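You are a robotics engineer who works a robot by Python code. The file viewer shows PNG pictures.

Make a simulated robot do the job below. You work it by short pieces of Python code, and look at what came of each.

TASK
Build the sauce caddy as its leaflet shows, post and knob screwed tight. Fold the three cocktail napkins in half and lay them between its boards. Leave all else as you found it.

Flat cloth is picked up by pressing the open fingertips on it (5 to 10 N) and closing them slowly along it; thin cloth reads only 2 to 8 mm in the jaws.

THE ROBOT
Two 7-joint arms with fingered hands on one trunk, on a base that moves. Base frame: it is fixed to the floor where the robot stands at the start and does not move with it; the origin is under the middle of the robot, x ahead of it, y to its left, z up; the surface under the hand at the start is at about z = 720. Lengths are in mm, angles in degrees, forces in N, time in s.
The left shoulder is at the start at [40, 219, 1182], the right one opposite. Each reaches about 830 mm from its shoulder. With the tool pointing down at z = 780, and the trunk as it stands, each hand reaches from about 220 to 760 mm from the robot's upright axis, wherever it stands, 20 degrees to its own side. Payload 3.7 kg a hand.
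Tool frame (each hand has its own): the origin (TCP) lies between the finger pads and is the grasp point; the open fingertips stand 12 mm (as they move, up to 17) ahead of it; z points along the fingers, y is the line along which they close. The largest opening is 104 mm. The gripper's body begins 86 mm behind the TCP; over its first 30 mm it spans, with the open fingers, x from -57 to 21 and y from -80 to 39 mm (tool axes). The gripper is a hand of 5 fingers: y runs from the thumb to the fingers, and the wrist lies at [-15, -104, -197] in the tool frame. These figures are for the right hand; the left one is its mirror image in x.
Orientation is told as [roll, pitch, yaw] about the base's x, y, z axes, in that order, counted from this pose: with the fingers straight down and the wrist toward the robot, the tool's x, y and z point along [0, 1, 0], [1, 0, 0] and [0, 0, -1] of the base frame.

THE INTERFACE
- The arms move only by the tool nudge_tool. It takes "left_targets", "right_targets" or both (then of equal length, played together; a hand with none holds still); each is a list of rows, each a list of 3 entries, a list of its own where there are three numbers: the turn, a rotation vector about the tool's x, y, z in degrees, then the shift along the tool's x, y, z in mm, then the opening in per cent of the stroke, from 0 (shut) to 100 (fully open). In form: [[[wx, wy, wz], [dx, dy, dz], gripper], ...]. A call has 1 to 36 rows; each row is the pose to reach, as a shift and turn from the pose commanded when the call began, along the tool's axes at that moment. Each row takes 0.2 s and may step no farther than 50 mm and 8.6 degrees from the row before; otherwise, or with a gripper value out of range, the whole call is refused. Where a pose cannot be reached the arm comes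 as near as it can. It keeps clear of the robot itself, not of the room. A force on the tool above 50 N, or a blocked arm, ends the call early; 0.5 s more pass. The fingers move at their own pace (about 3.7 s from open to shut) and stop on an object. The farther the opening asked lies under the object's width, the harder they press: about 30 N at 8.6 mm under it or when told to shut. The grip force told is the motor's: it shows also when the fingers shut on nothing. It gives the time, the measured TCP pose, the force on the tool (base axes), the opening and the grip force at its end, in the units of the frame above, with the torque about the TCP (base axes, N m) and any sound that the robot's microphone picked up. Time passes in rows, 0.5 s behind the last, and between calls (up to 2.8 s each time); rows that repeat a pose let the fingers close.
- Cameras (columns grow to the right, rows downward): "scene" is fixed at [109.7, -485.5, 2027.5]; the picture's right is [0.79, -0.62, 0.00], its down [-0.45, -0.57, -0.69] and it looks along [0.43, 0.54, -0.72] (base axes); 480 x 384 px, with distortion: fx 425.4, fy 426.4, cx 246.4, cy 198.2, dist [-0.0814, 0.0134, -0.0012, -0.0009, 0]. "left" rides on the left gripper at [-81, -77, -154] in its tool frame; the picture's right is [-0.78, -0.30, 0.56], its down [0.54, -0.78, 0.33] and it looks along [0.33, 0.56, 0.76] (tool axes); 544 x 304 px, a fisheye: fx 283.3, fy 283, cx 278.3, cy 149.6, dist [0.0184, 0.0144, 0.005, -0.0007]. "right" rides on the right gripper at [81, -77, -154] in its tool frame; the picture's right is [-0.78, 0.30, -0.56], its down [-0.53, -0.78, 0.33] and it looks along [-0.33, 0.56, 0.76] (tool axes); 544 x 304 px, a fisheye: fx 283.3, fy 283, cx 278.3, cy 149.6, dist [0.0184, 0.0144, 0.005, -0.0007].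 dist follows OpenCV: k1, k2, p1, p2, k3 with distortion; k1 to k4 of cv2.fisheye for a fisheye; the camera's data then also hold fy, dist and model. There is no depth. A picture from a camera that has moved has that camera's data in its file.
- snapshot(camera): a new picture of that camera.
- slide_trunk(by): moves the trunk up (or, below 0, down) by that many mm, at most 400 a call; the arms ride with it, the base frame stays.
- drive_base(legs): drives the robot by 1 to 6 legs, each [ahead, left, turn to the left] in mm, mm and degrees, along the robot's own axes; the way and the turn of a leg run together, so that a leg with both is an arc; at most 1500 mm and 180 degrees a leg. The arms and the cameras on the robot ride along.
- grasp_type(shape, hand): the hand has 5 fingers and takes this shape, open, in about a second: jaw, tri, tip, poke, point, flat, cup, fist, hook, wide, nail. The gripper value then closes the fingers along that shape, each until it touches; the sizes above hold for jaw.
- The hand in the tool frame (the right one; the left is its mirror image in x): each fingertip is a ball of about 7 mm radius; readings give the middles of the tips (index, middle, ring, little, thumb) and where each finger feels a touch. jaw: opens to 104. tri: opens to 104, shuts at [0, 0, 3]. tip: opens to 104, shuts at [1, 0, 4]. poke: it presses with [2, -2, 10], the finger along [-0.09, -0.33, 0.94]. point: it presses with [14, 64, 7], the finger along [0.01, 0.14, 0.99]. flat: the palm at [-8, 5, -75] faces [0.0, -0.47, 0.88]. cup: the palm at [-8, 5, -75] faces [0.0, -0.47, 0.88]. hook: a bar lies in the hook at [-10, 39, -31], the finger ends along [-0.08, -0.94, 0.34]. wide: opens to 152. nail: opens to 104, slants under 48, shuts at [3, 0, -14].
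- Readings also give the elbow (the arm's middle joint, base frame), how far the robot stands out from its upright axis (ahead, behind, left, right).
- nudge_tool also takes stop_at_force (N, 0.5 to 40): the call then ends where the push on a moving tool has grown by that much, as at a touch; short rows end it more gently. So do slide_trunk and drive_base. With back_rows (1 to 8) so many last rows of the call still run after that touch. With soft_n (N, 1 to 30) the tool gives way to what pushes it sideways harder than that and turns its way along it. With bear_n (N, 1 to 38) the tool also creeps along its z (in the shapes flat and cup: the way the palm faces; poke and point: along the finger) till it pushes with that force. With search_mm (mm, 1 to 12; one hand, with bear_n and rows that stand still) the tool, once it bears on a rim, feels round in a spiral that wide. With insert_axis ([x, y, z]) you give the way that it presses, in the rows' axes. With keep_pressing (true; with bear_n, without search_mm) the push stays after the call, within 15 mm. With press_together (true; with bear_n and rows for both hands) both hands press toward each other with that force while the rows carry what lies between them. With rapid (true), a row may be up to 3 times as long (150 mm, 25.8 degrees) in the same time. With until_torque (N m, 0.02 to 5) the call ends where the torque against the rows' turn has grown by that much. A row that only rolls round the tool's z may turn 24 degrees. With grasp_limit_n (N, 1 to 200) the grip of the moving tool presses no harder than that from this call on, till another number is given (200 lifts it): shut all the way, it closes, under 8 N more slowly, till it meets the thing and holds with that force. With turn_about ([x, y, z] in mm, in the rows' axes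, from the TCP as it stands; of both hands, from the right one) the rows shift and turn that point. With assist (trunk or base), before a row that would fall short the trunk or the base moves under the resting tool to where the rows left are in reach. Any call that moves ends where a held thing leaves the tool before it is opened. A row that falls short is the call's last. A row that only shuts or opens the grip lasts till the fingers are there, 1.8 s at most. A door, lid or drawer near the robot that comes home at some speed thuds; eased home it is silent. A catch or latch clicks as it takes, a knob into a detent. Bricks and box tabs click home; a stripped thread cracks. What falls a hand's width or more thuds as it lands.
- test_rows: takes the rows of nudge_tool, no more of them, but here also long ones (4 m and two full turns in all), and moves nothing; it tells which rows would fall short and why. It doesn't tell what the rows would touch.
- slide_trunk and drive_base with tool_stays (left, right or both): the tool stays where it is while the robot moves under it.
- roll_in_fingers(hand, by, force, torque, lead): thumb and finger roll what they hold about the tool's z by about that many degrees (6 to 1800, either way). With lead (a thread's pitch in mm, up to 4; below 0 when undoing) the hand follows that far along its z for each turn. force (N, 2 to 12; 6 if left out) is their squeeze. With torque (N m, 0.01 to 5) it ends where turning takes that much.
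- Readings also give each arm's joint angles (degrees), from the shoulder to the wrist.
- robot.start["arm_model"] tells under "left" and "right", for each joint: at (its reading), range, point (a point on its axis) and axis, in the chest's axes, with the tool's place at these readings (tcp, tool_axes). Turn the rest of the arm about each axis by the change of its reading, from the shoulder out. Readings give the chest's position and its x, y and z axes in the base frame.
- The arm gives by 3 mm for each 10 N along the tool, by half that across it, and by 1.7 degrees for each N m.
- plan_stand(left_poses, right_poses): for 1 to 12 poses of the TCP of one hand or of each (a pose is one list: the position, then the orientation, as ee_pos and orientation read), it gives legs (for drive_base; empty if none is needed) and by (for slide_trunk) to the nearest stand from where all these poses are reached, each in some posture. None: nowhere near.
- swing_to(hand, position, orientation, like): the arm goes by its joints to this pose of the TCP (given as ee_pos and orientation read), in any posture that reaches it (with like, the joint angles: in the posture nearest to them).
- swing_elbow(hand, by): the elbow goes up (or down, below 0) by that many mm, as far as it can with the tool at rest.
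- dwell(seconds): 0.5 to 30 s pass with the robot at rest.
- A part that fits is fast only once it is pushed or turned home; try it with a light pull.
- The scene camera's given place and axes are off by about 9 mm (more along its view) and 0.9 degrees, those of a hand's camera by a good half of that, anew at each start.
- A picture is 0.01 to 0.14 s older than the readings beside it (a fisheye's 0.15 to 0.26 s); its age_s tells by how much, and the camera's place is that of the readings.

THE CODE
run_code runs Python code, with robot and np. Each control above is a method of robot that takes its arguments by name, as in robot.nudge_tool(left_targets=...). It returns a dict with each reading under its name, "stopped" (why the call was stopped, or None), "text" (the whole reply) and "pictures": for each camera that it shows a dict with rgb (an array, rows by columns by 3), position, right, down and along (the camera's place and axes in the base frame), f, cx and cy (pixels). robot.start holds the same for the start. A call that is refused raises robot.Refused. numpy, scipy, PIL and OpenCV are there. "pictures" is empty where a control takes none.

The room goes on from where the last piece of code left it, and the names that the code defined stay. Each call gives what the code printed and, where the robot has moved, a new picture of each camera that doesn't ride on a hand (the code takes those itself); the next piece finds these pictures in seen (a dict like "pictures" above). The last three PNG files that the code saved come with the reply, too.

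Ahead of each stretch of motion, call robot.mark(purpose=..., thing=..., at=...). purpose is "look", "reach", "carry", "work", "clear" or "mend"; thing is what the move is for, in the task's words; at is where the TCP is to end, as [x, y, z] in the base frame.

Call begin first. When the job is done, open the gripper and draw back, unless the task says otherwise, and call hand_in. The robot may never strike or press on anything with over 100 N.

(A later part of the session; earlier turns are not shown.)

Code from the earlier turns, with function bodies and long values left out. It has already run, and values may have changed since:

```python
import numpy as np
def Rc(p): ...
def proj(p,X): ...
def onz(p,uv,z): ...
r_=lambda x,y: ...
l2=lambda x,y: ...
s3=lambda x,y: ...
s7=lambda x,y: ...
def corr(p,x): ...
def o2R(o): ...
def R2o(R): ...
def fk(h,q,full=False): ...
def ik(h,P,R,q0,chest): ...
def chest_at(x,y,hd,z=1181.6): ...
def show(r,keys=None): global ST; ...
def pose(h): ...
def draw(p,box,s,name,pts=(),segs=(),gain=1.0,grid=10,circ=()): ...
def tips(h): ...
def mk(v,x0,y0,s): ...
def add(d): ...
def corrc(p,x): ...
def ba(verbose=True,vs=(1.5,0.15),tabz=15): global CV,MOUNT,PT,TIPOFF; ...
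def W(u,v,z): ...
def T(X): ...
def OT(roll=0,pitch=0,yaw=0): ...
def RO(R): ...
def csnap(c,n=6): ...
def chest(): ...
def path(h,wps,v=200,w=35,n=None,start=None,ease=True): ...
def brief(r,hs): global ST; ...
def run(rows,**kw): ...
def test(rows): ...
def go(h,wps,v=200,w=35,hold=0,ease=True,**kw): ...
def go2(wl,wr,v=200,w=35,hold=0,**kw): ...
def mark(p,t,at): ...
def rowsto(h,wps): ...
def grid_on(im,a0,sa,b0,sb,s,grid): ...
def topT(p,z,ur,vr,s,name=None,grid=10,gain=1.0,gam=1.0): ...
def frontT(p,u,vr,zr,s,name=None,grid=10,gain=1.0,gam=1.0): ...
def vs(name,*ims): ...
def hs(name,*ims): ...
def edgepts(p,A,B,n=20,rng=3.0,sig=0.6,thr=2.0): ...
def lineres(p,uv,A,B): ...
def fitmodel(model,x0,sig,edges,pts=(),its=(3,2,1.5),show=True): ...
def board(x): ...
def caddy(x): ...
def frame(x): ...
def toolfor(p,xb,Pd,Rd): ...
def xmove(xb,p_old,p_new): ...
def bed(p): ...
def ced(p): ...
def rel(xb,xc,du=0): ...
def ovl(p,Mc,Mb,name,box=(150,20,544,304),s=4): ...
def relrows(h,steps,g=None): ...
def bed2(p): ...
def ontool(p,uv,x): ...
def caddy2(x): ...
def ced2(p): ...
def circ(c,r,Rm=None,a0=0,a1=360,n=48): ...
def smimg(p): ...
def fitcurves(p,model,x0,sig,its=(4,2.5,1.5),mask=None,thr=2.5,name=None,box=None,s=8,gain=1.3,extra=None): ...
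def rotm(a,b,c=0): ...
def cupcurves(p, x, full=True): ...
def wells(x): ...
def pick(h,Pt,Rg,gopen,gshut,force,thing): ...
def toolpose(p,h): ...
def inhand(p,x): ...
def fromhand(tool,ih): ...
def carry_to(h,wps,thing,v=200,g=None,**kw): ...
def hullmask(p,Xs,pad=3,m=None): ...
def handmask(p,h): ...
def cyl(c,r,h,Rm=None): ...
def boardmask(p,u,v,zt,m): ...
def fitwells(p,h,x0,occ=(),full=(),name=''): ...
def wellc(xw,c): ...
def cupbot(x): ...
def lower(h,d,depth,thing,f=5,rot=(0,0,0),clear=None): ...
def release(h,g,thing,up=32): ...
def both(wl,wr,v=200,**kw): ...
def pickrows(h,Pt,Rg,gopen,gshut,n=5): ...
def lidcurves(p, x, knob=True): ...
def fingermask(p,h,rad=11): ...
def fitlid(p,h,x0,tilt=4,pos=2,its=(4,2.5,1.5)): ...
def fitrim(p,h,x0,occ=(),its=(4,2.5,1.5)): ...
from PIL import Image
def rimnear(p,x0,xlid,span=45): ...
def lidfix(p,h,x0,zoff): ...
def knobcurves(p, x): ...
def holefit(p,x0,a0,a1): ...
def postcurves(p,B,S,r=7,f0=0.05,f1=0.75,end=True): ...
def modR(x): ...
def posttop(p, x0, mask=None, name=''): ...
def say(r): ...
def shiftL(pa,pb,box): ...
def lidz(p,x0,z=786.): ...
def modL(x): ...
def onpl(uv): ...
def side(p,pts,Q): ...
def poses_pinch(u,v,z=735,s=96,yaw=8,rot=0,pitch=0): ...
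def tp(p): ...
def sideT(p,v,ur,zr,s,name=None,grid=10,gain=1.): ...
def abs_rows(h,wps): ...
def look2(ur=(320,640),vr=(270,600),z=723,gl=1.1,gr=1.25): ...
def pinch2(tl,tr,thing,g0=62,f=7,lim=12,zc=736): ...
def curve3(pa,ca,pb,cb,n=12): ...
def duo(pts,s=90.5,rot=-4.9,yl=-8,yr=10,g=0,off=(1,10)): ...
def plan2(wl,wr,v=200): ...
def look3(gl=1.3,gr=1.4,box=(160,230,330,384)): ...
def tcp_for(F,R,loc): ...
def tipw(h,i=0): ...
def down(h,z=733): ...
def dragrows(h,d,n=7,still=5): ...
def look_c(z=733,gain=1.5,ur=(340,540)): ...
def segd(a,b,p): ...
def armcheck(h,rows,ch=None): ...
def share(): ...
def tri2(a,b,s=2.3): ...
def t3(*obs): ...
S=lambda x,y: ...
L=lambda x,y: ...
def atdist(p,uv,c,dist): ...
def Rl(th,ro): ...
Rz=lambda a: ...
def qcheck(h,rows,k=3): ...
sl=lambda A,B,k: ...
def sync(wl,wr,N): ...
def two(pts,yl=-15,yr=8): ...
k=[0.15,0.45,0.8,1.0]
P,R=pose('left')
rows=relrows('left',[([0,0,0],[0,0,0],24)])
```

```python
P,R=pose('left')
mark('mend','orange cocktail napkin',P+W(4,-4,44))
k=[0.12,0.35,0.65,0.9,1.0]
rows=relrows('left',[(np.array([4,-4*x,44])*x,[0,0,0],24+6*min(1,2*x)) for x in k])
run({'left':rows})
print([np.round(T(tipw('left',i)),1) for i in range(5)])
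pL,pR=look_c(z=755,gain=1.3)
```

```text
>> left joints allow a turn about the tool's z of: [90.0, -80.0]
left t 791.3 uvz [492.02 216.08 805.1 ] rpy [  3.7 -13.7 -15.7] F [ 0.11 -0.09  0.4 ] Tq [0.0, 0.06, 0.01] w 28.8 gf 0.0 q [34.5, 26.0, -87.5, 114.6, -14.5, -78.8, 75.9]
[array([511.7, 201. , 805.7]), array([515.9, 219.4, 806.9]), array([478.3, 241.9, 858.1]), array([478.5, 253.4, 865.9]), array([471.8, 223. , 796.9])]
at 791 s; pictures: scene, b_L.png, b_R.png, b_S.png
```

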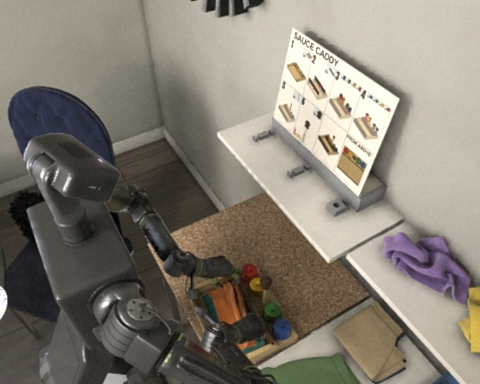

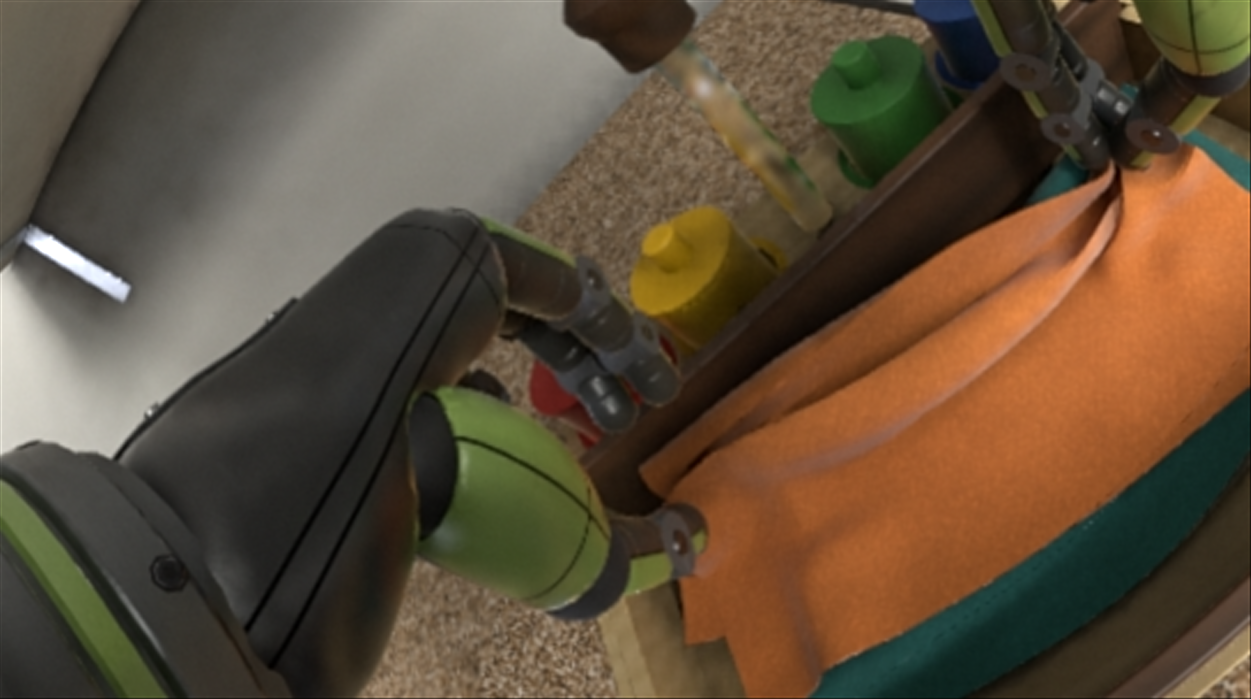

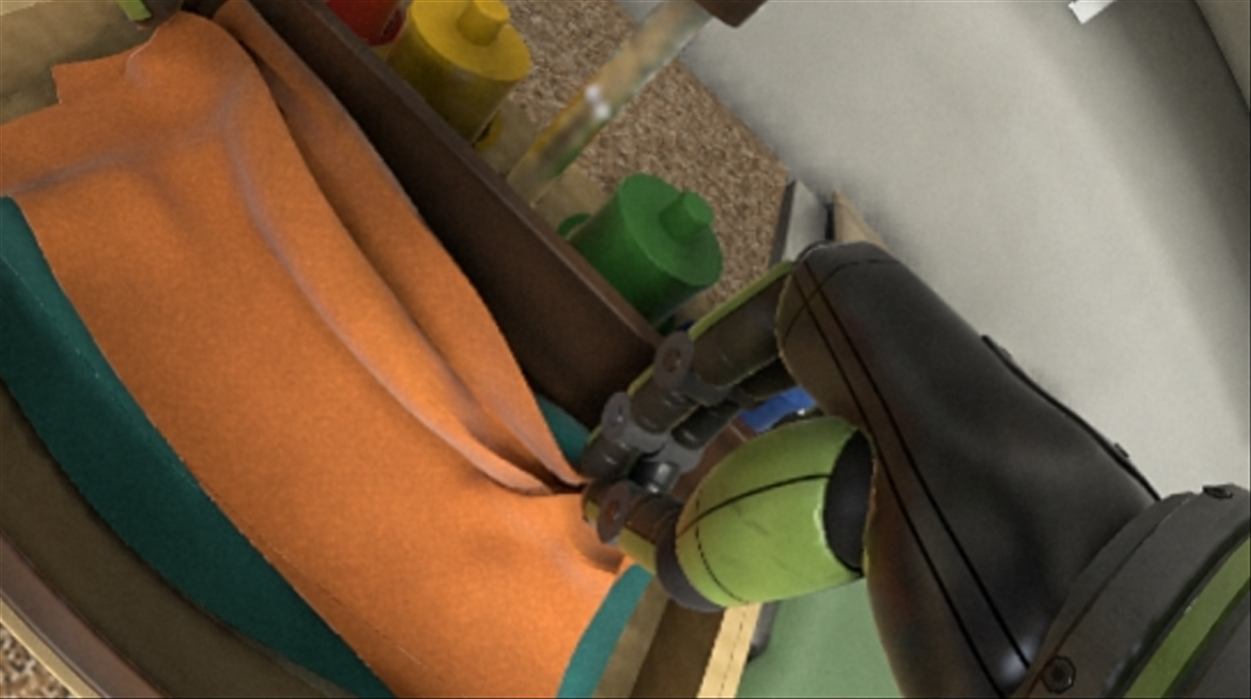

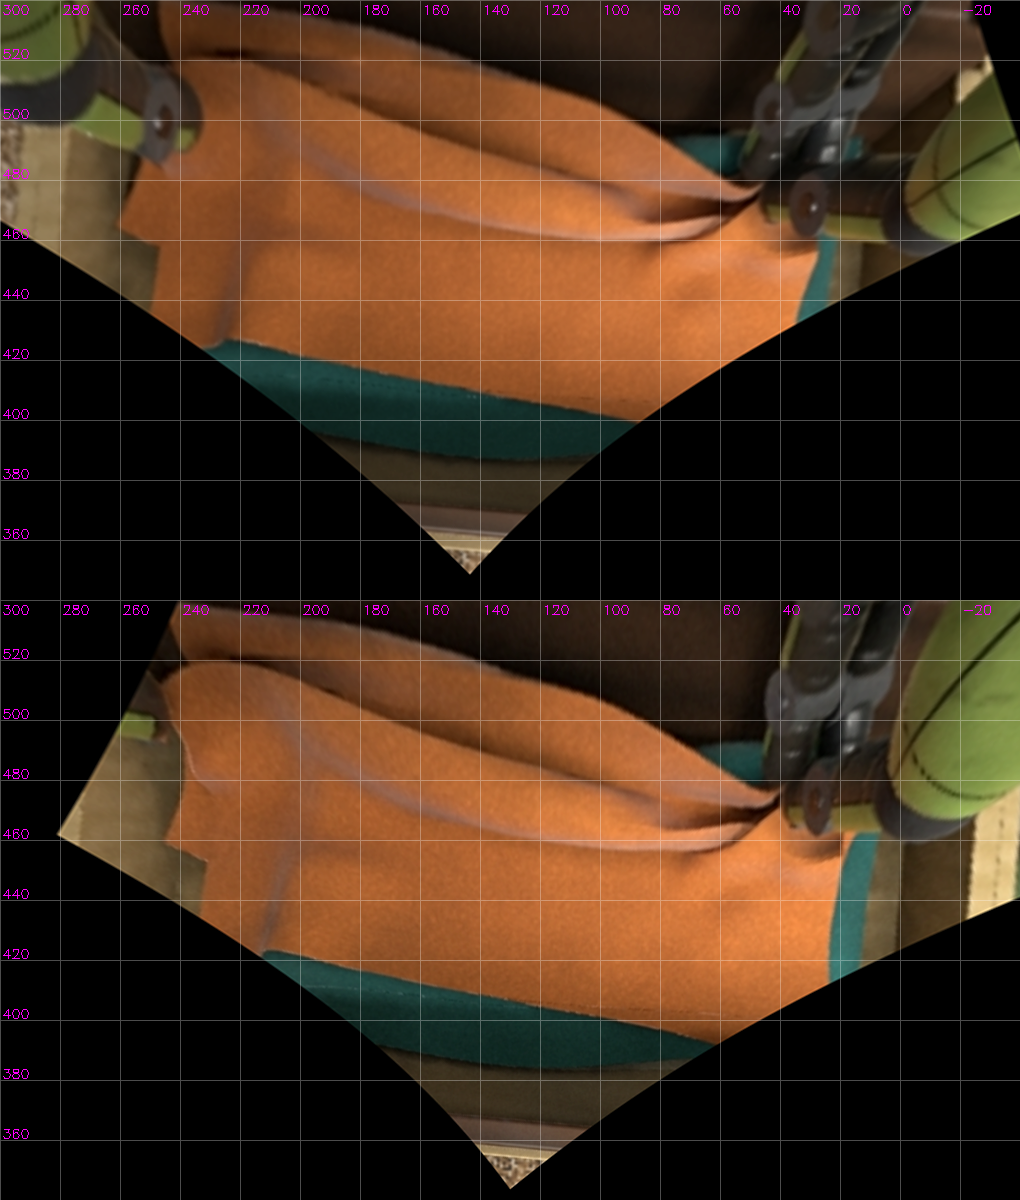

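```python
pL=csnap('left',10); pR=csnap('right',10); pS=csnap('scene',12)
print('camL',T(pL['position']),'camR',T(pR['position']))
draw(pL,(240,150,400,304),7,'b_L.png',grid=20,gain=1.6); draw(pR,(0,0,190,120),6.5,'b_R.png',grid=20,gain=1.6); draw(pS,(190,255,290,350),10,'b_S.png',grid=0,gain=1.3)
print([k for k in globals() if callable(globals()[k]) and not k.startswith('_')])
```

```text
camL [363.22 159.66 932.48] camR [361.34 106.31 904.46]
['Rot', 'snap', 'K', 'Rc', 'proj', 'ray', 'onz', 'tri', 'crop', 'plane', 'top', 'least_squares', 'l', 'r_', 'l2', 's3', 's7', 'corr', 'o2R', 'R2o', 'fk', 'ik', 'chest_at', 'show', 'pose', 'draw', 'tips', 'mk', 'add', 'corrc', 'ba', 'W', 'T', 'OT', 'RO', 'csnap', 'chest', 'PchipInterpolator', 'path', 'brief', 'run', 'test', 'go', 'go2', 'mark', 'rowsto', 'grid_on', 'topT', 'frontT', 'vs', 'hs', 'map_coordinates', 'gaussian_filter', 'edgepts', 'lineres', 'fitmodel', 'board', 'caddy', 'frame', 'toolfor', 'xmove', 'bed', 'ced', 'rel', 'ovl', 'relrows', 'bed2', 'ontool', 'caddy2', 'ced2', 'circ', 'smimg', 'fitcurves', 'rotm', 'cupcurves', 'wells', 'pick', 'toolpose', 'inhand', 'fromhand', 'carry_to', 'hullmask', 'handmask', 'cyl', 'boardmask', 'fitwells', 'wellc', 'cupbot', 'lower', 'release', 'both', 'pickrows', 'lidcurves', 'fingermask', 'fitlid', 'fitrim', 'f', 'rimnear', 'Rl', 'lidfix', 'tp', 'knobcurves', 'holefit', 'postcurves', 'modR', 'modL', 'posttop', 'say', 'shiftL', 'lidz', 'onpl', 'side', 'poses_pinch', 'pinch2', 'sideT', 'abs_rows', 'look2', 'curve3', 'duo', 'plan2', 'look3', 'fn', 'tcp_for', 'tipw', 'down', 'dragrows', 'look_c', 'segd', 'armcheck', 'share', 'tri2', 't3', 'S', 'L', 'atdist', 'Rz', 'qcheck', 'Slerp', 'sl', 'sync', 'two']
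at 791 s; pictures: b_L.png, b_R.png, b_S.png
```

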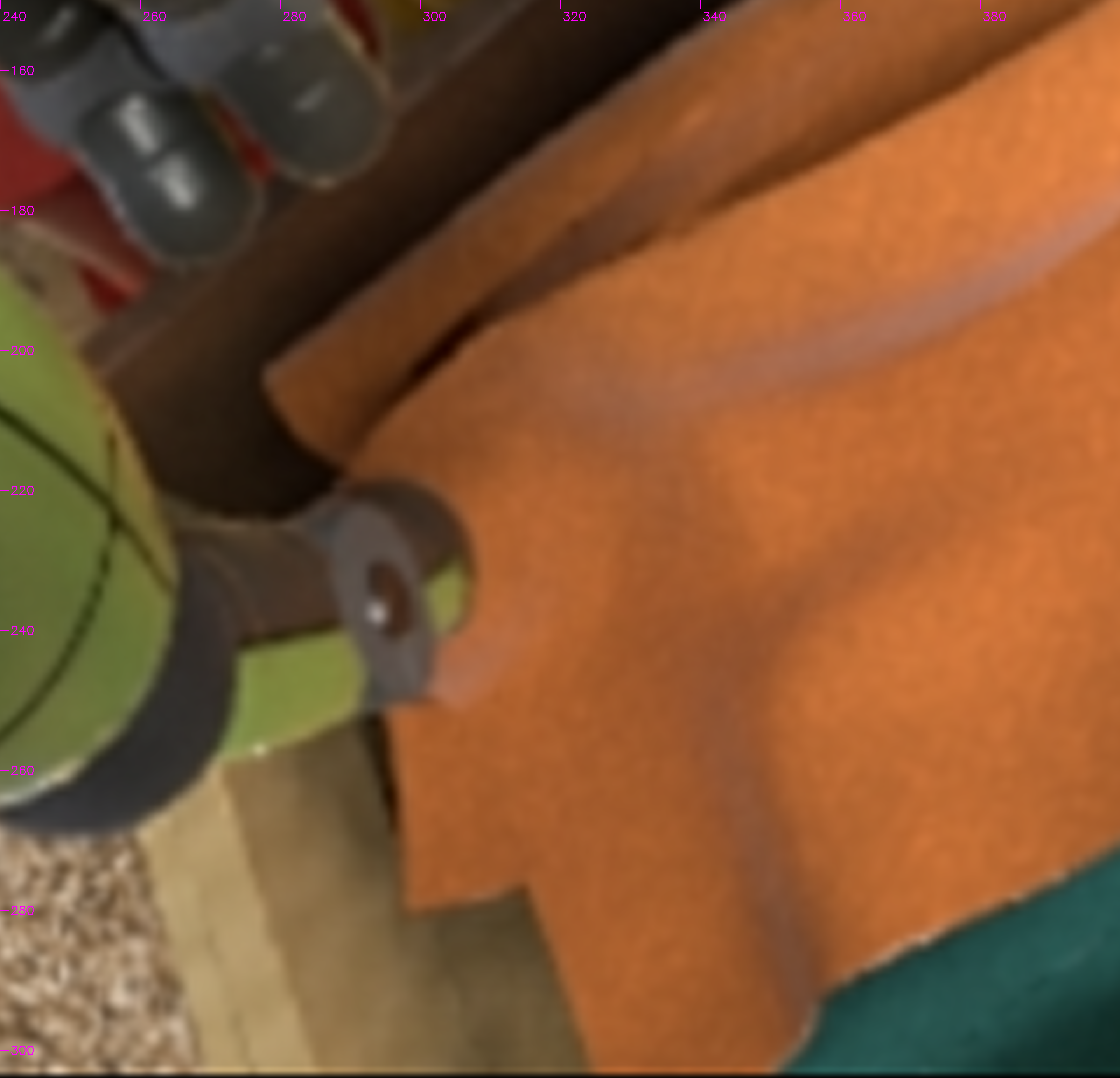

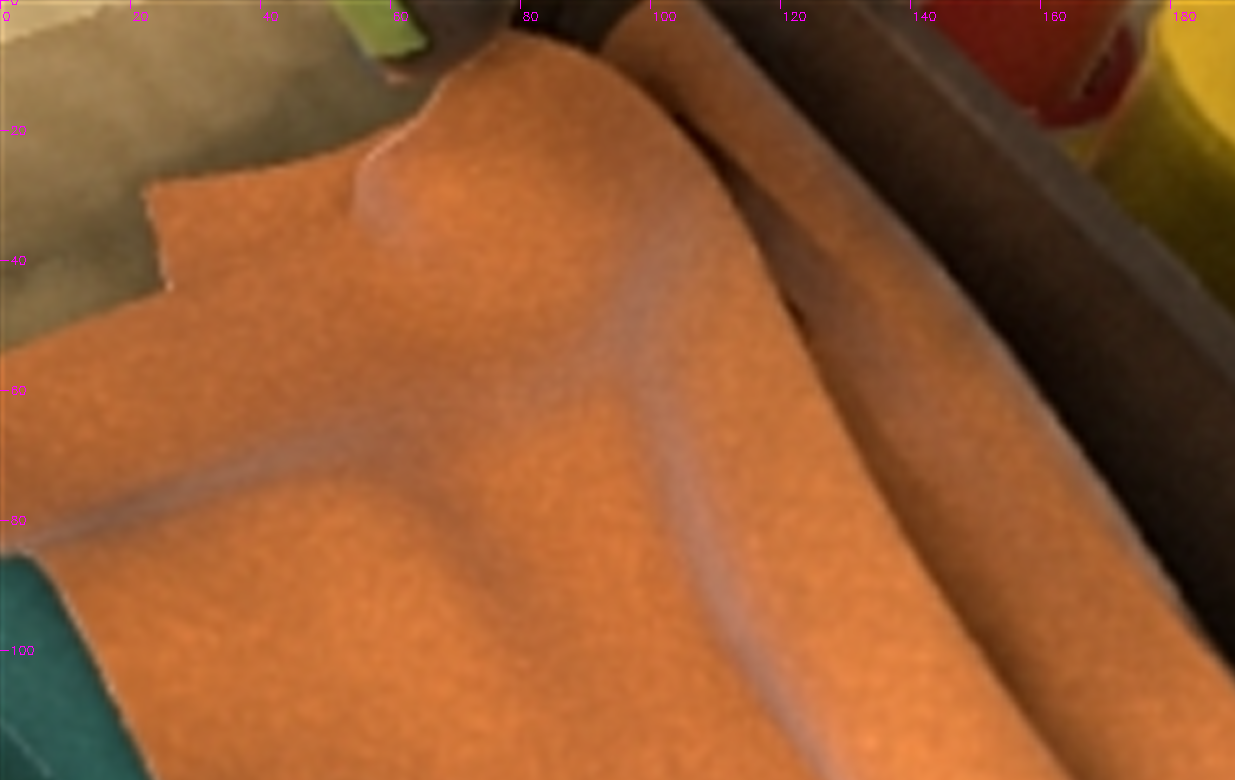

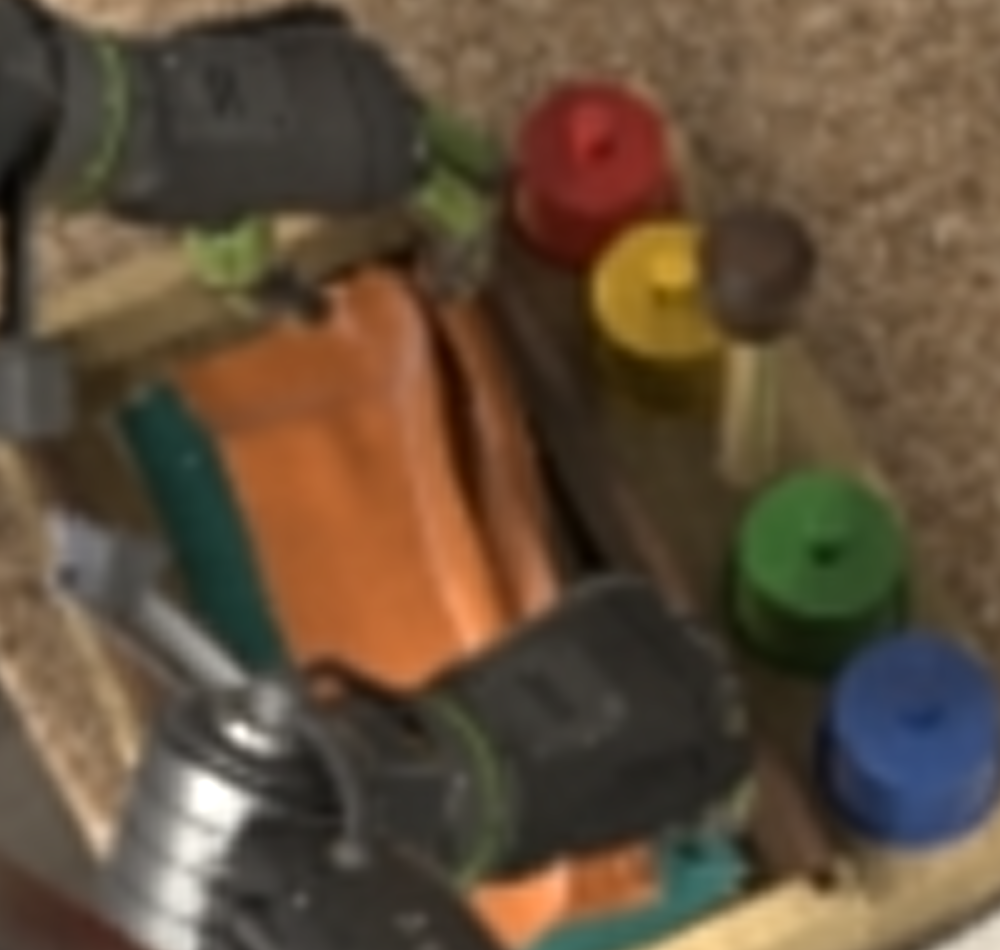

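```python
def line_on(p,px,z): return np.array([T(onz(p,a,b,z)) for a,b in px])
nearL=[(240+345/7,150+470/7),(240+400/7,150+395/7),(240+480/7,150+325/7),(240+600/7,150+265/7),(240+750/7,150+200/7),(240+900/7,150+125/7),(240+1100/7,150+20/7)]
farL=[(240+265/7,150+375/7),(240+400/7,150+255/7),(240+550/7,150+135/7),(240+730/7,150+5/7)]
nearS=[(190+x/10,255+y/10) for x,y in [(395,268),(425,310),(437,370),(448,440),(470,520),(505,620)]]
farS=[(190+x/10,255+y/10) for x,y in [(482,310),(510,390),(535,470),(555,570)]]
for nm,a,b in [('near',nearL,nearS),('far',farL,farS)]:
  for z in (750,760,770,780):
    try:
        A=line_on(pL,a,z); B=line_on(pS,b,z)
    except Exception as e:
        print(e); break
    print(nm,z,'L',[tuple(np.round(x[:2])) for x in A]); print('     S',[tuple(np.round(x[:2])) for x in B])
```

```text
onz() takes 3 positional arguments but 4 were given
onz() takes 3 positional arguments but 4 were given
at 791 s; pictures: none, as the robot has not moved
```

```python
def line_on(p,px,z): return np.array([T(x) for x in onz(p,np.array(px,float),z)])
for nm,a,b in [('near',nearL,nearS),('far',farL,farS)]:
  for z in (750,760,770,780):
    A=line_on(pL,a,z); B=line_on(pS,b,z)
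    print(nm,z,'L',[tuple(map(int,np.round(x[:2]))) for x in A]); print('     S',[tuple(map(int,np.round(x[:2]))) for x in B])
# reference features in both: teal near-left corner, orange top edge crossing, thumb tip
print('teal corner S',line_on(pS,[(190+120/10,255+405/10)],742))
print('orange edge S',line_on(pS,[(190+215/10,255+435/10),(190+280/10,255+620/10)],748))
print('orange edge L',line_on(pL,[(240+825/7,150+995/7),(240+1115/7,150+850/7),(1100/2.3,505/2.3)],748))
print('thumb in S',proj(pS,np.array([tipw('left',4)])), 'index',proj(pS,np.array([tipw('left',0)])))
print('scene cam',T(pS['position']))
a=topT(pS,765,(380,580),(60,300),4,None,grid=20,gain=1.3); b=topT(pL,765,(380,580),(60,300),4,None,grid=20,gain=1.4)
Image.fromarray(np.hstack([a,b])).save('b_S.png')
```

```text
near 750 L [(523, 245), (526, 233), (525, 219), (518, 202), (509, 183), (501, 164), (491, 140)]
     S [(512, 247), (513, 227), (505, 205), (494, 179), (486, 150), (477, 112)]
near 760 L [(515, 240), (517, 229), (516, 216), (510, 200), (501, 181), (494, 164), (484, 141)]
     S [(510, 242), (510, 222), (502, 199), (492, 174), (483, 145), (475, 108)]
near 770 L [(506, 236), (508, 225), (507, 212), (501, 197), (493, 180), (486, 164), (477, 142)]
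     S [(507, 236), (507, 216), (499, 194), (489, 169), (481, 140), (472, 103)]
near 780 L [(497, 231), (499, 221), (499, 209), (493, 195), (485, 179), (478, 163), (470, 143)]
     S [(504, 230), (505, 211), (497, 189), (487, 164), (478, 135), (470, 98)]
far 750 L [(546, 249), (544, 223), (540, 197), (533, 169)]
     S [(530, 217), (522, 185), (514, 154), (500, 119)]
far 760 L [(536, 244), (534, 220), (530, 195), (524, 168)]
     S [(527, 212), (519, 180), (511, 149), (498, 115)]
far 770 L [(526, 239), (524, 216), (521, 193), (515, 168)]
     S [(524, 206), (516, 175), (508, 145), (495, 110)]
far 780 L [(516, 234), (514, 213), (511, 191), (505, 167)]
     S [(521, 201), (514, 170), (505, 140), (493, 105)]
teal corner S [[407.24 252.95 742.  ]]
orange edge S [[428.44 222.71 748.  ]
 [414.63 151.07 748.  ]]
orange edge L [[429.66 227.09 748.  ]
 [422.31 195.26 748.  ]
 [411.01 136.22 748.  ]]
thumb in S [[221.94 285.04]] index [[235.57 283.16]]
scene cam [ 164.98 -468.55 2023.17]
at 791 s; pictures: b_S.png
```

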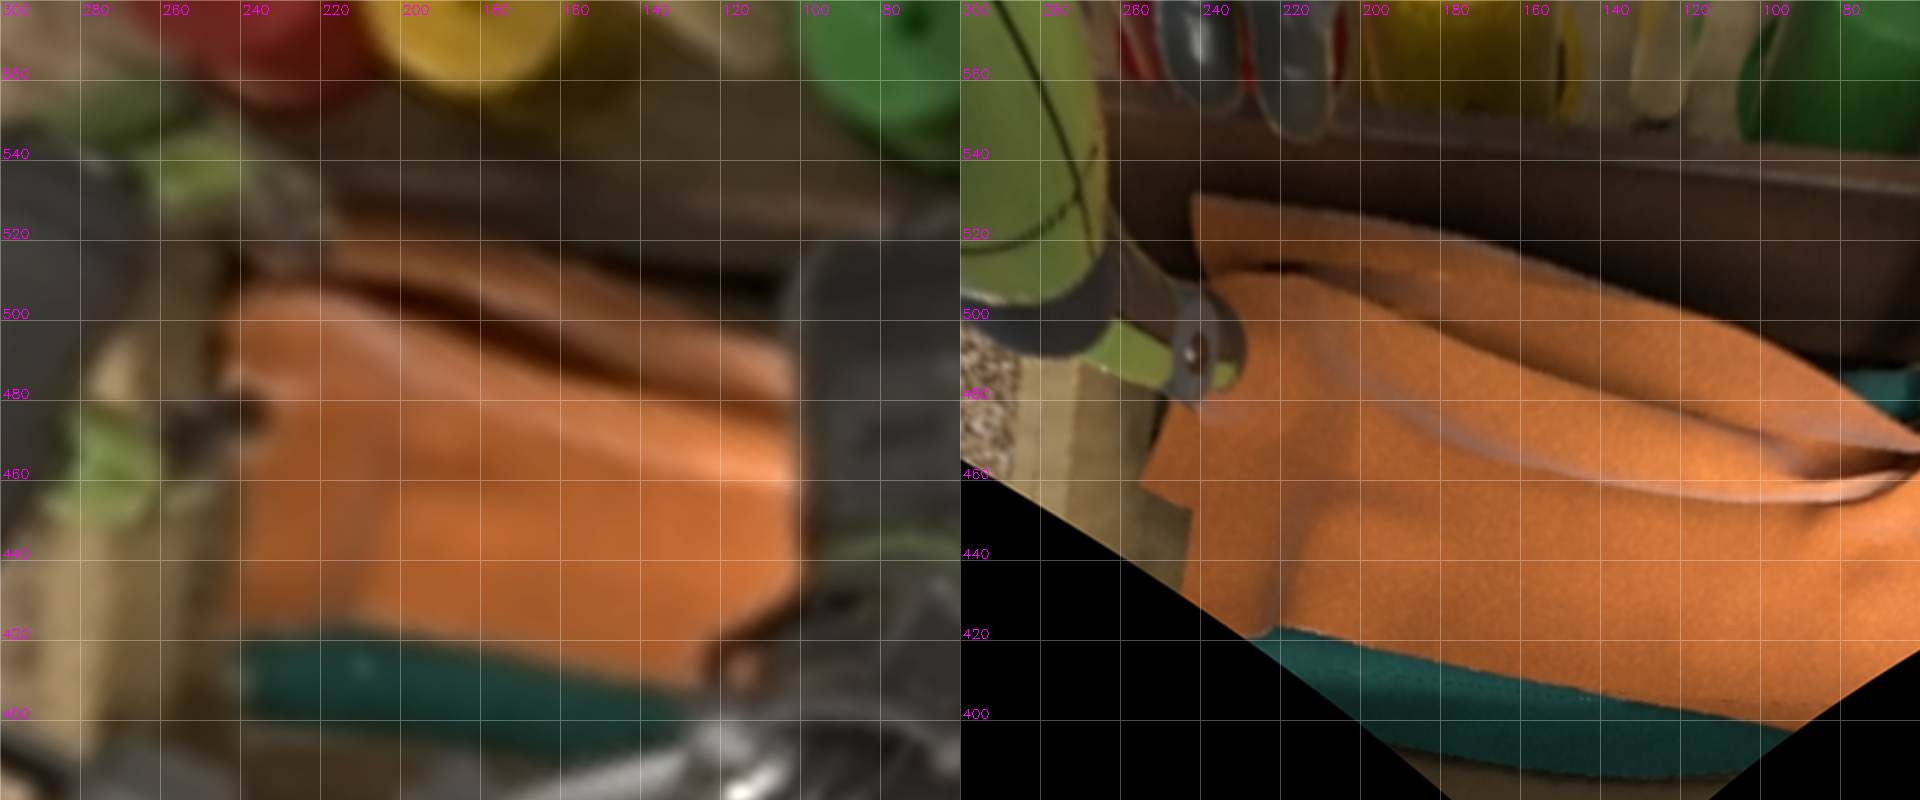

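```python
P,R=pose('left'); tgt=W(493.5,215,763)
mark('mend','orange cocktail napkin',tgt)
d=T(tgt)-T(P)
k=[0.1,0.25,0.4,0.55,0.68,0.8,0.9,0.97,1.0]
rows=relrows('left',[(np.array([d[0]*min(1,3*x),d[1]*x,d[2]*x]),[0,0,0]) for x in k])
run({'left':rows},stop_at_force=4)
print([np.round(T(tipw('left',i)),1) for i in range(5)])
pL,pR=look_c(z=760,gain=1.3)
```

```text
>> left_touch: [-, [9.7, 43.2, -4.0], -, -, -]
>> left joints allow a turn about the tool's z of: [90.0, -80.0]
left t 793.8 uvz [493.13 215.21 762.6 ] rpy [  3.7 -13.7 -15.7] F [-0.26 -0.33  0.7 ] Tq [0.03, 0.06, 0.03] w 28.8 gf 0.1 q [32.2, 24.8, -89.3, 106.8, -18.3, -72.8, 79.6]
[array([512.8, 200.1, 763.2]), array([517. , 218.5, 764.4]), array([479.4, 241. , 815.6]), array([479.6, 252.5, 823.4]), array([472.9, 222.1, 754.4])]
at 794 s; pictures: scene, b_L.png, b_R.png, b_S.png
```

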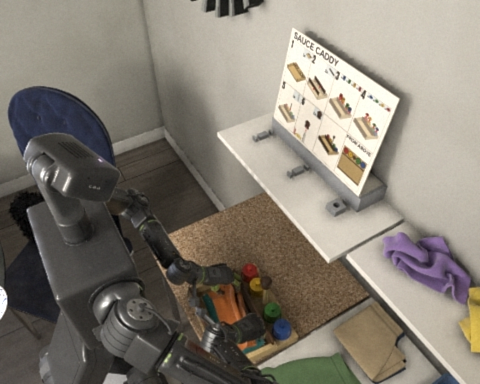

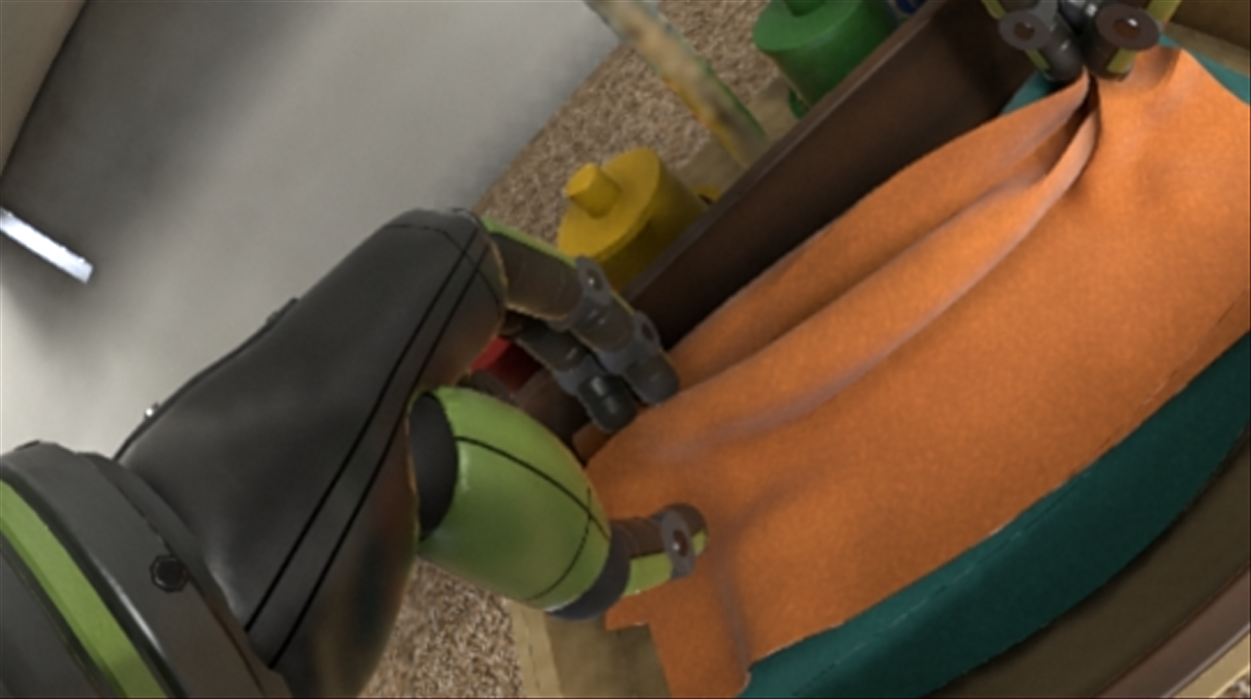

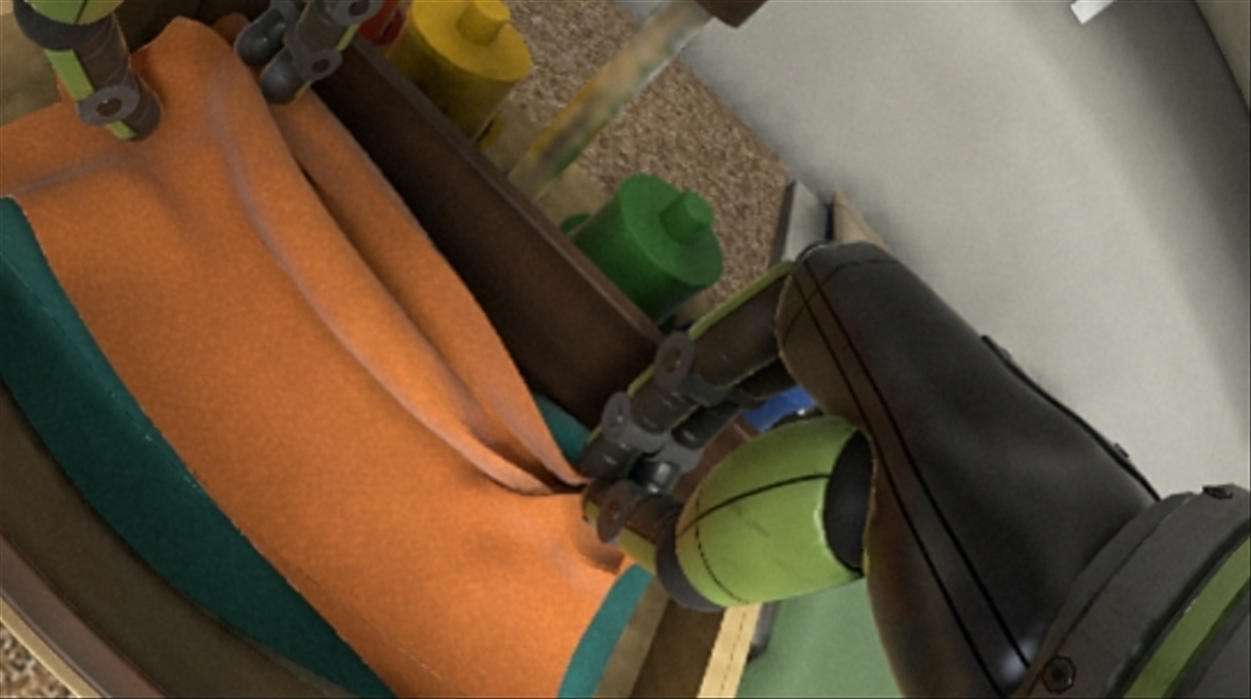

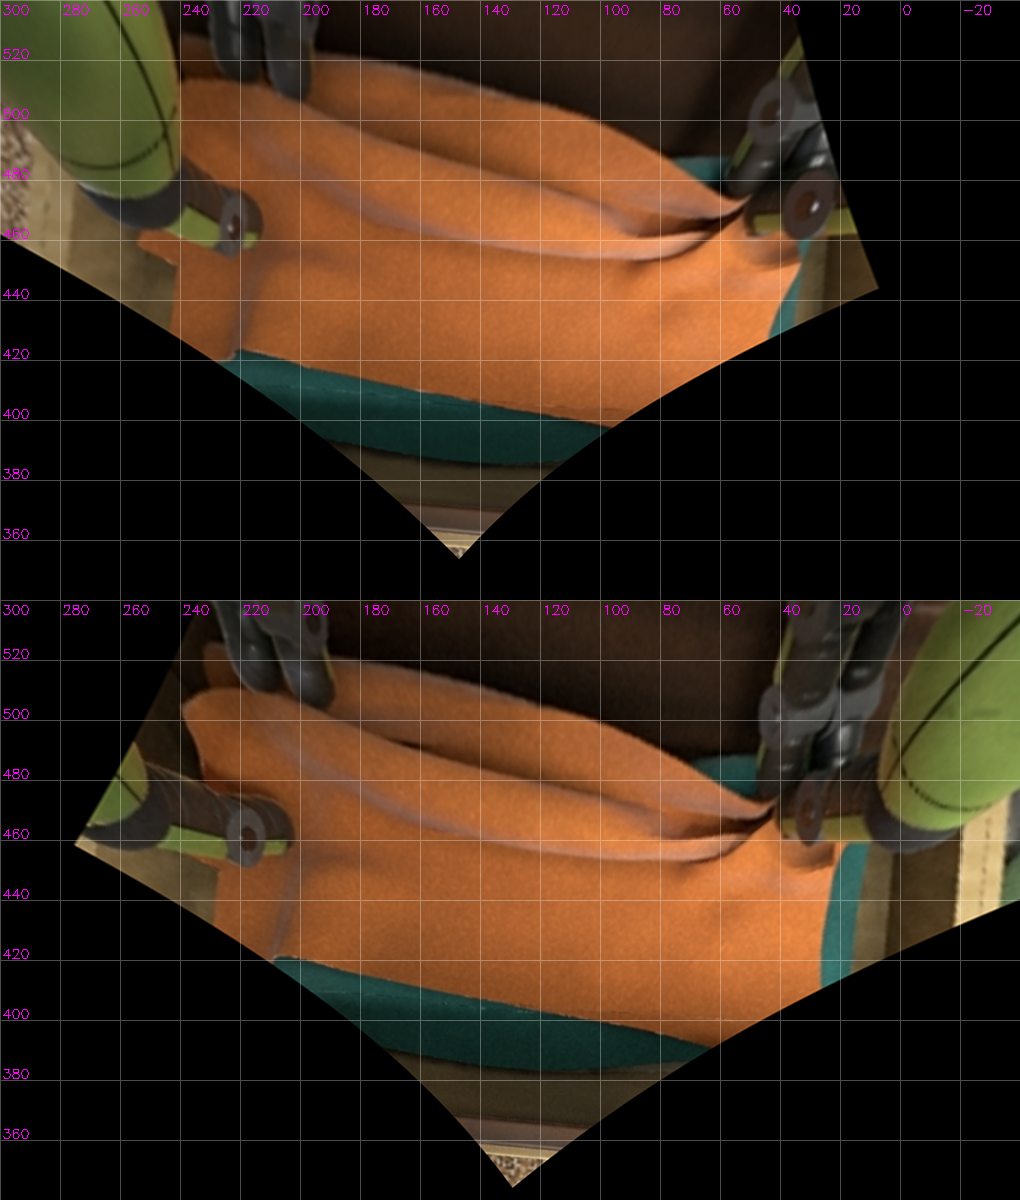

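```python
P,R=pose('left')
mark('mend','orange cocktail napkin',P+W(0,0,-2))
rows=relrows('left',[([0,0,-3],[0,0,0],30),([0,0,-3],[0,0,0],24),([0,0,-2.5],[0,0,0],18),([0,0,-2],[0,0,0],12),([0,0,-1.5],[0,0,0],6),([0,0,-1.5],[0,0,0],0),([0,0,-1.5],[0,0,0],0),([0,0,-1.5],[0,0,0],0)])
run({'left':rows},grasp_limit_n=14)
print([np.round(T(tipw('left',i)),1) for i in range(5)])
pL,pR=look_c(z=760,gain=1.3)
```

```text
>> left_mean force: [0.23, -0.27, 0.4]
>> right_mean force: [0.34, -0.01, -0.09]
>> left joints allow a turn about the tool's z of: [90.0, -80.0]
left t 796.9 uvz [493.1 214.6 760.6] rpy [  3.7 -13.7 -15.7] F [ 0.22 -0.18  0.3 ] Tq [0.01, 0.07, 0.02] w 7.4 gf 14.1 q [31.9, 24.7, -89.3, 106.4, -18.5, -72.6, 79.7]
[array([500.2, 203.9, 759.6]), array([503.1, 221.8, 760.9]), array([479.2, 240.7, 824.7]), array([480.5, 251.8, 831.1]), array([490.1, 213.9, 759.8])]
at 797 s; pictures: scene, b_L.png, b_R.png, b_S.png
```

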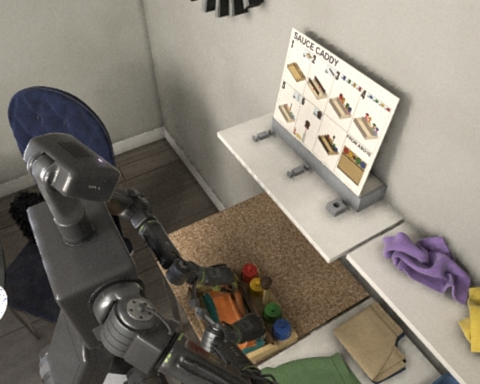

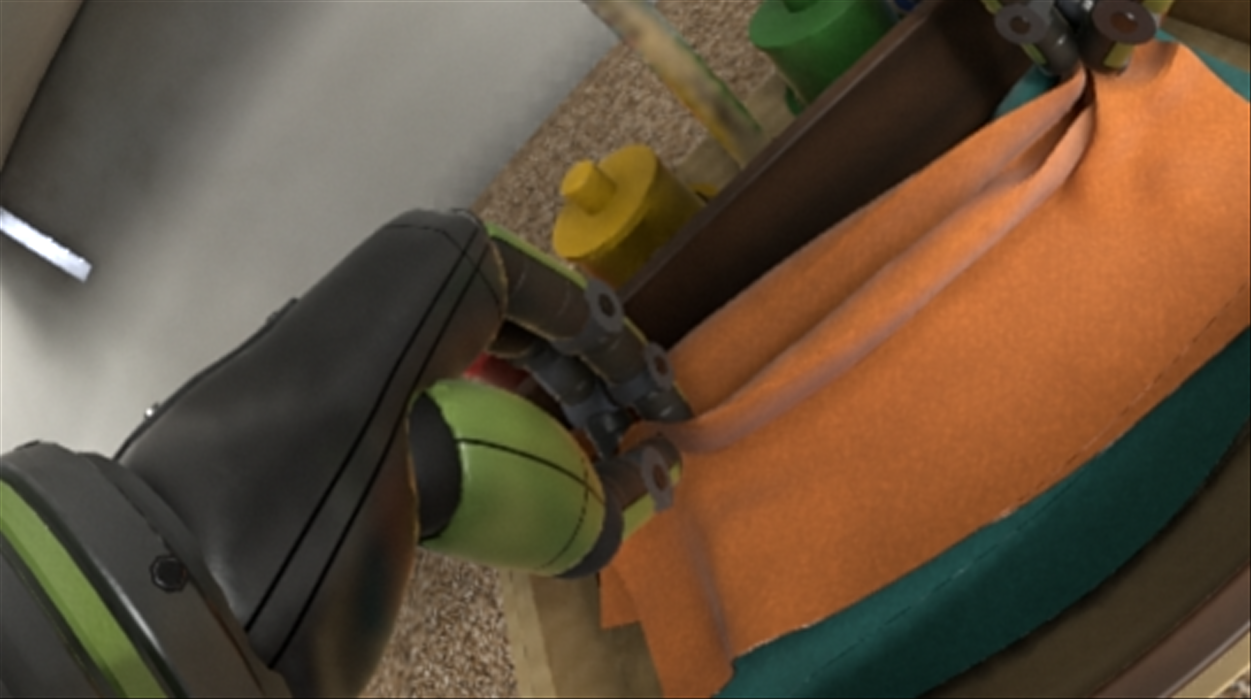

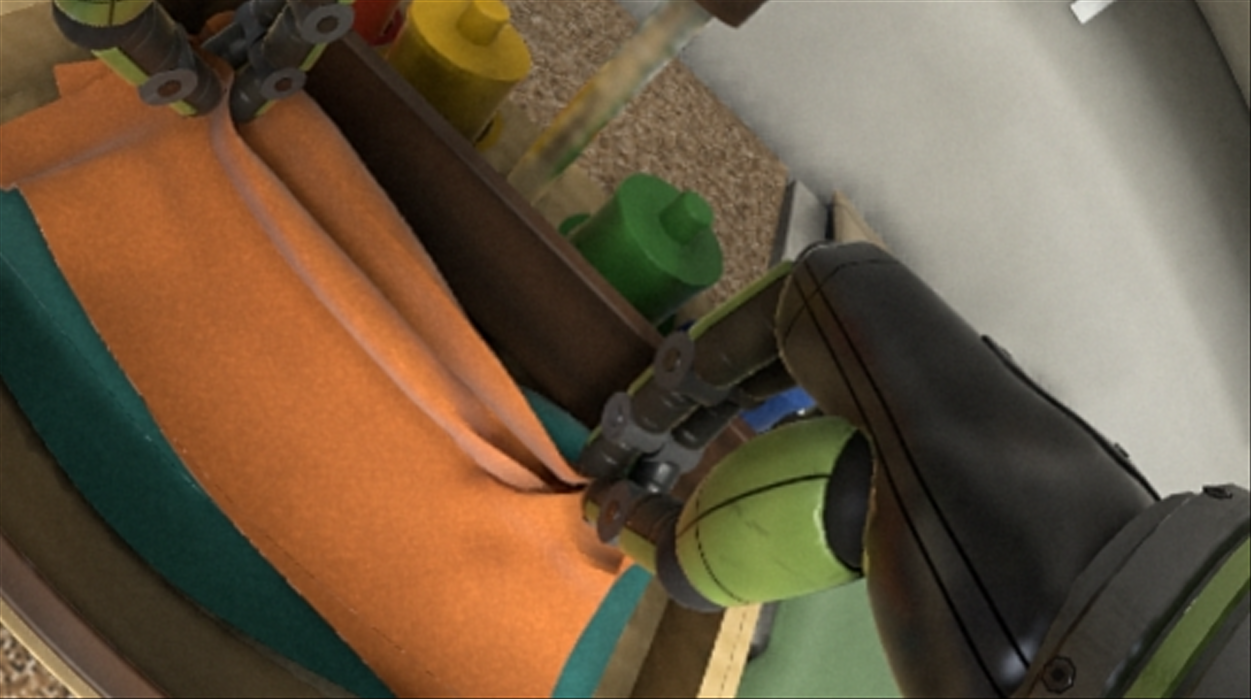

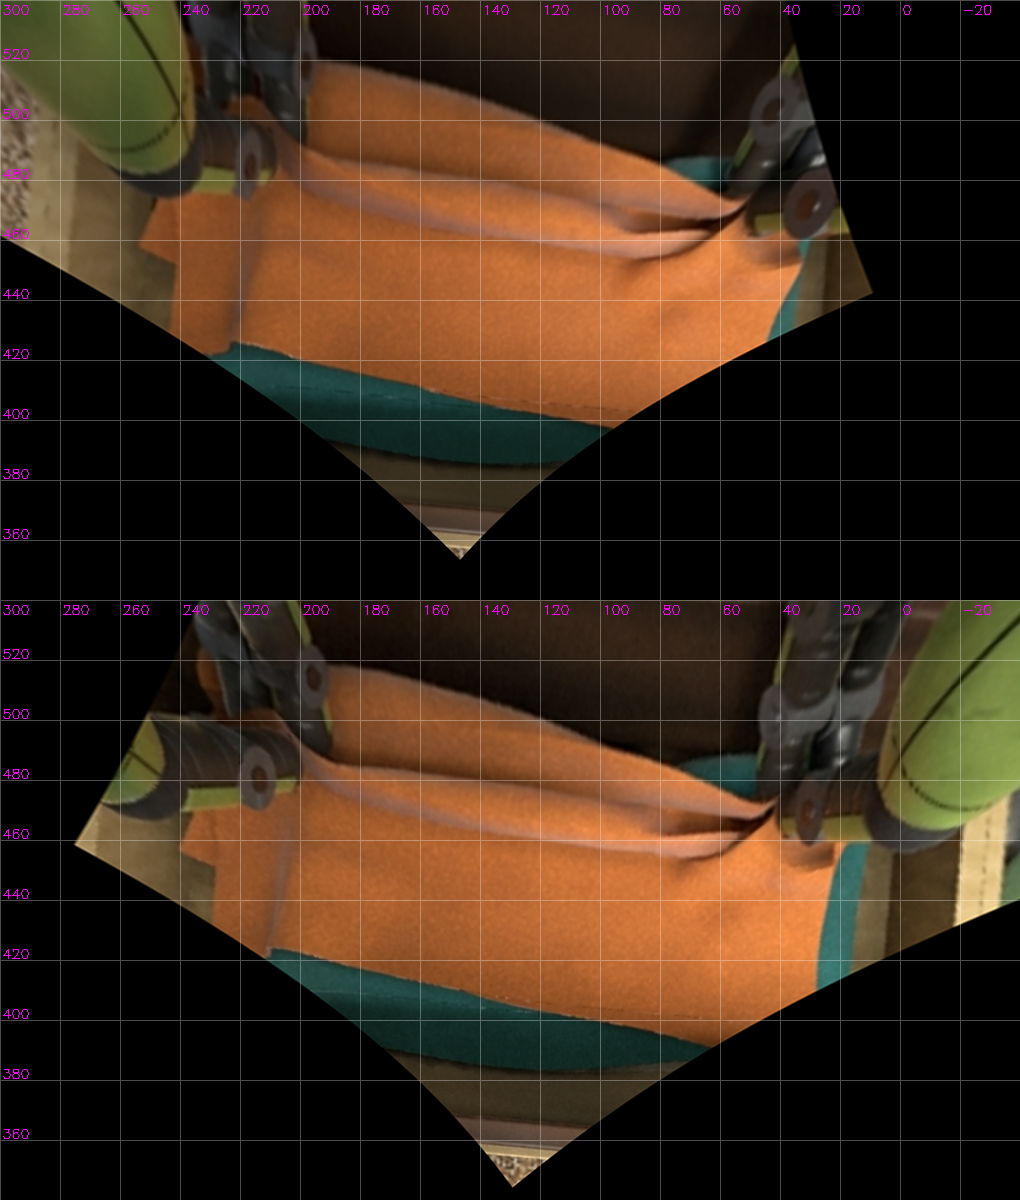

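```python
print(RO(pose('left')[1]),RO(pose('right')[1]))
pts=[((486,800,-8),(472,795,-7),124,179),((455,865,4),(440,835,3),124,178),((410,905,16),(398,860,14),124,178)]
wl,wr=two(pts)
rows=plan2(wl,wr,v=110); print(len(rows['left']))
test(rows)
for w in (wl,wr): print([ (np.round(T(p)),RO(R)) for p,R,g in w])
```

```text
[  3.7 -13.7 -15.7] [ -1.8 -11.8   8.4]
10
test: every row is in reach
left fingertips at the last pose, as now bent (base frame): [[436.0, 150.0, 901.0], [442.0, 167.0, 901.0], [454.0, 184.0, 968.0], [460.0, 195.0, 972.0], [429.0, 161.0, 906.0]]
right fingertips at the last pose, as now bent (base frame): [[402.0, 1.0, 855.0], [398.0, -15.0, 856.0], [411.0, -35.0, 924.0], [411.0, -47.0, 928.0], [391.0, -5.0, 860.0]]
[(array([486., 213., 800.]), array([  2.08,  -7.73, -15.14])), (array([455., 211., 865.]), array([ -1.04,   3.86, -15.03])), (array([410., 210., 905.]), array([ -4.24,  15.44, -15.58]))]
[(array([472.,  35., 795.]), array([-0.98, -6.93,  8.06])), (array([440.,  37., 835.]), array([0.42, 2.97, 8.01])), (array([398.,  38., 860.]), array([ 1.99, 13.86,  8.24]))]
at 797 s; pictures: scene
```

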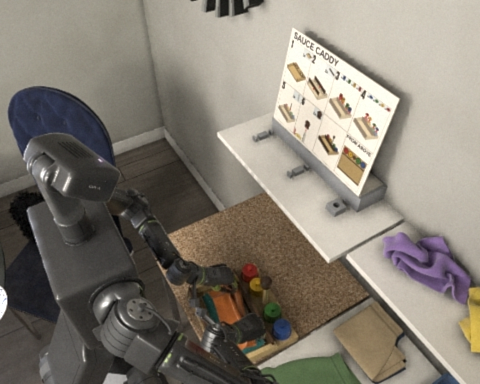

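```python
def along(rows):
    out={}
    for h,x in rows.items():
        P,R=pose(h); out[h]=np.array([T(P+R@np.array(r[1])) for r in x])
    return out
a=along(rows); print(np.round(np.c_[a['left'],a['right'],np.linalg.norm(a['left']-a['right'],axis=1)]))
```

```text
[[492. 214. 771. 478.  34. 776. 181.]
 [488. 213. 791. 474.  35. 790. 179.]
 [483. 213. 810. 467.  35. 804. 179.]
 [476. 212. 829. 459.  36. 816. 178.]
 [466. 212. 847. 448.  36. 827. 178.]
 [455. 211. 865. 437.  37. 837. 178.]
 [442. 211. 880. 425.  37. 846. 178.]
 [427. 210. 893. 412.  38. 854. 178.]
 [415. 210. 902. 402.  38. 858. 178.]
 [410. 210. 905. 398.  38. 860. 178.]]
at 797 s; pictures: none, as the robot has not moved
```

```python
rows=sync(wl,wr,11)
a=along(rows); print(np.round(np.linalg.norm(a['left']-a['right'],axis=1)))
mark('mend','orange cocktail napkin',wl[-1][0])
run(rows)
pL,pR,pS=look3()
```

```text
[181. 180. 180. 179. 178. 178. 178. 178. 178. 178. 178.]
>> left joints allow a turn about the tool's z of: [250.0, -80.0]
>> right joints allow a turn about the tool's z of: [80.0, -50.0]
left t 799.6 uvz [410.85 209.41 905.6 ] rpy [ -3.9  15.5 -15.4] F [ 0.26 -0.47  0.1 ] Tq [0.02, 0.06, 0.0] w 7.0 gf 14.3 q [42.2, 20.2, -70.9, 129.1, 31.3, -105.4, 71.2]
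right t 799.6 uvz [398.23  38.33 859.8 ] rpy [ 2.2 13.9  8. ] F [-0.02  0.2  -0.4 ] Tq [0.06, -0.04, 0.01] w 0.0 gf 16.5 q [73.6, 58.0, -115.6, 140.6, 28.3, -70.2, 91.1]
at 801 s; pictures: scene, b_L.png, b_R.png, b_S.png
```

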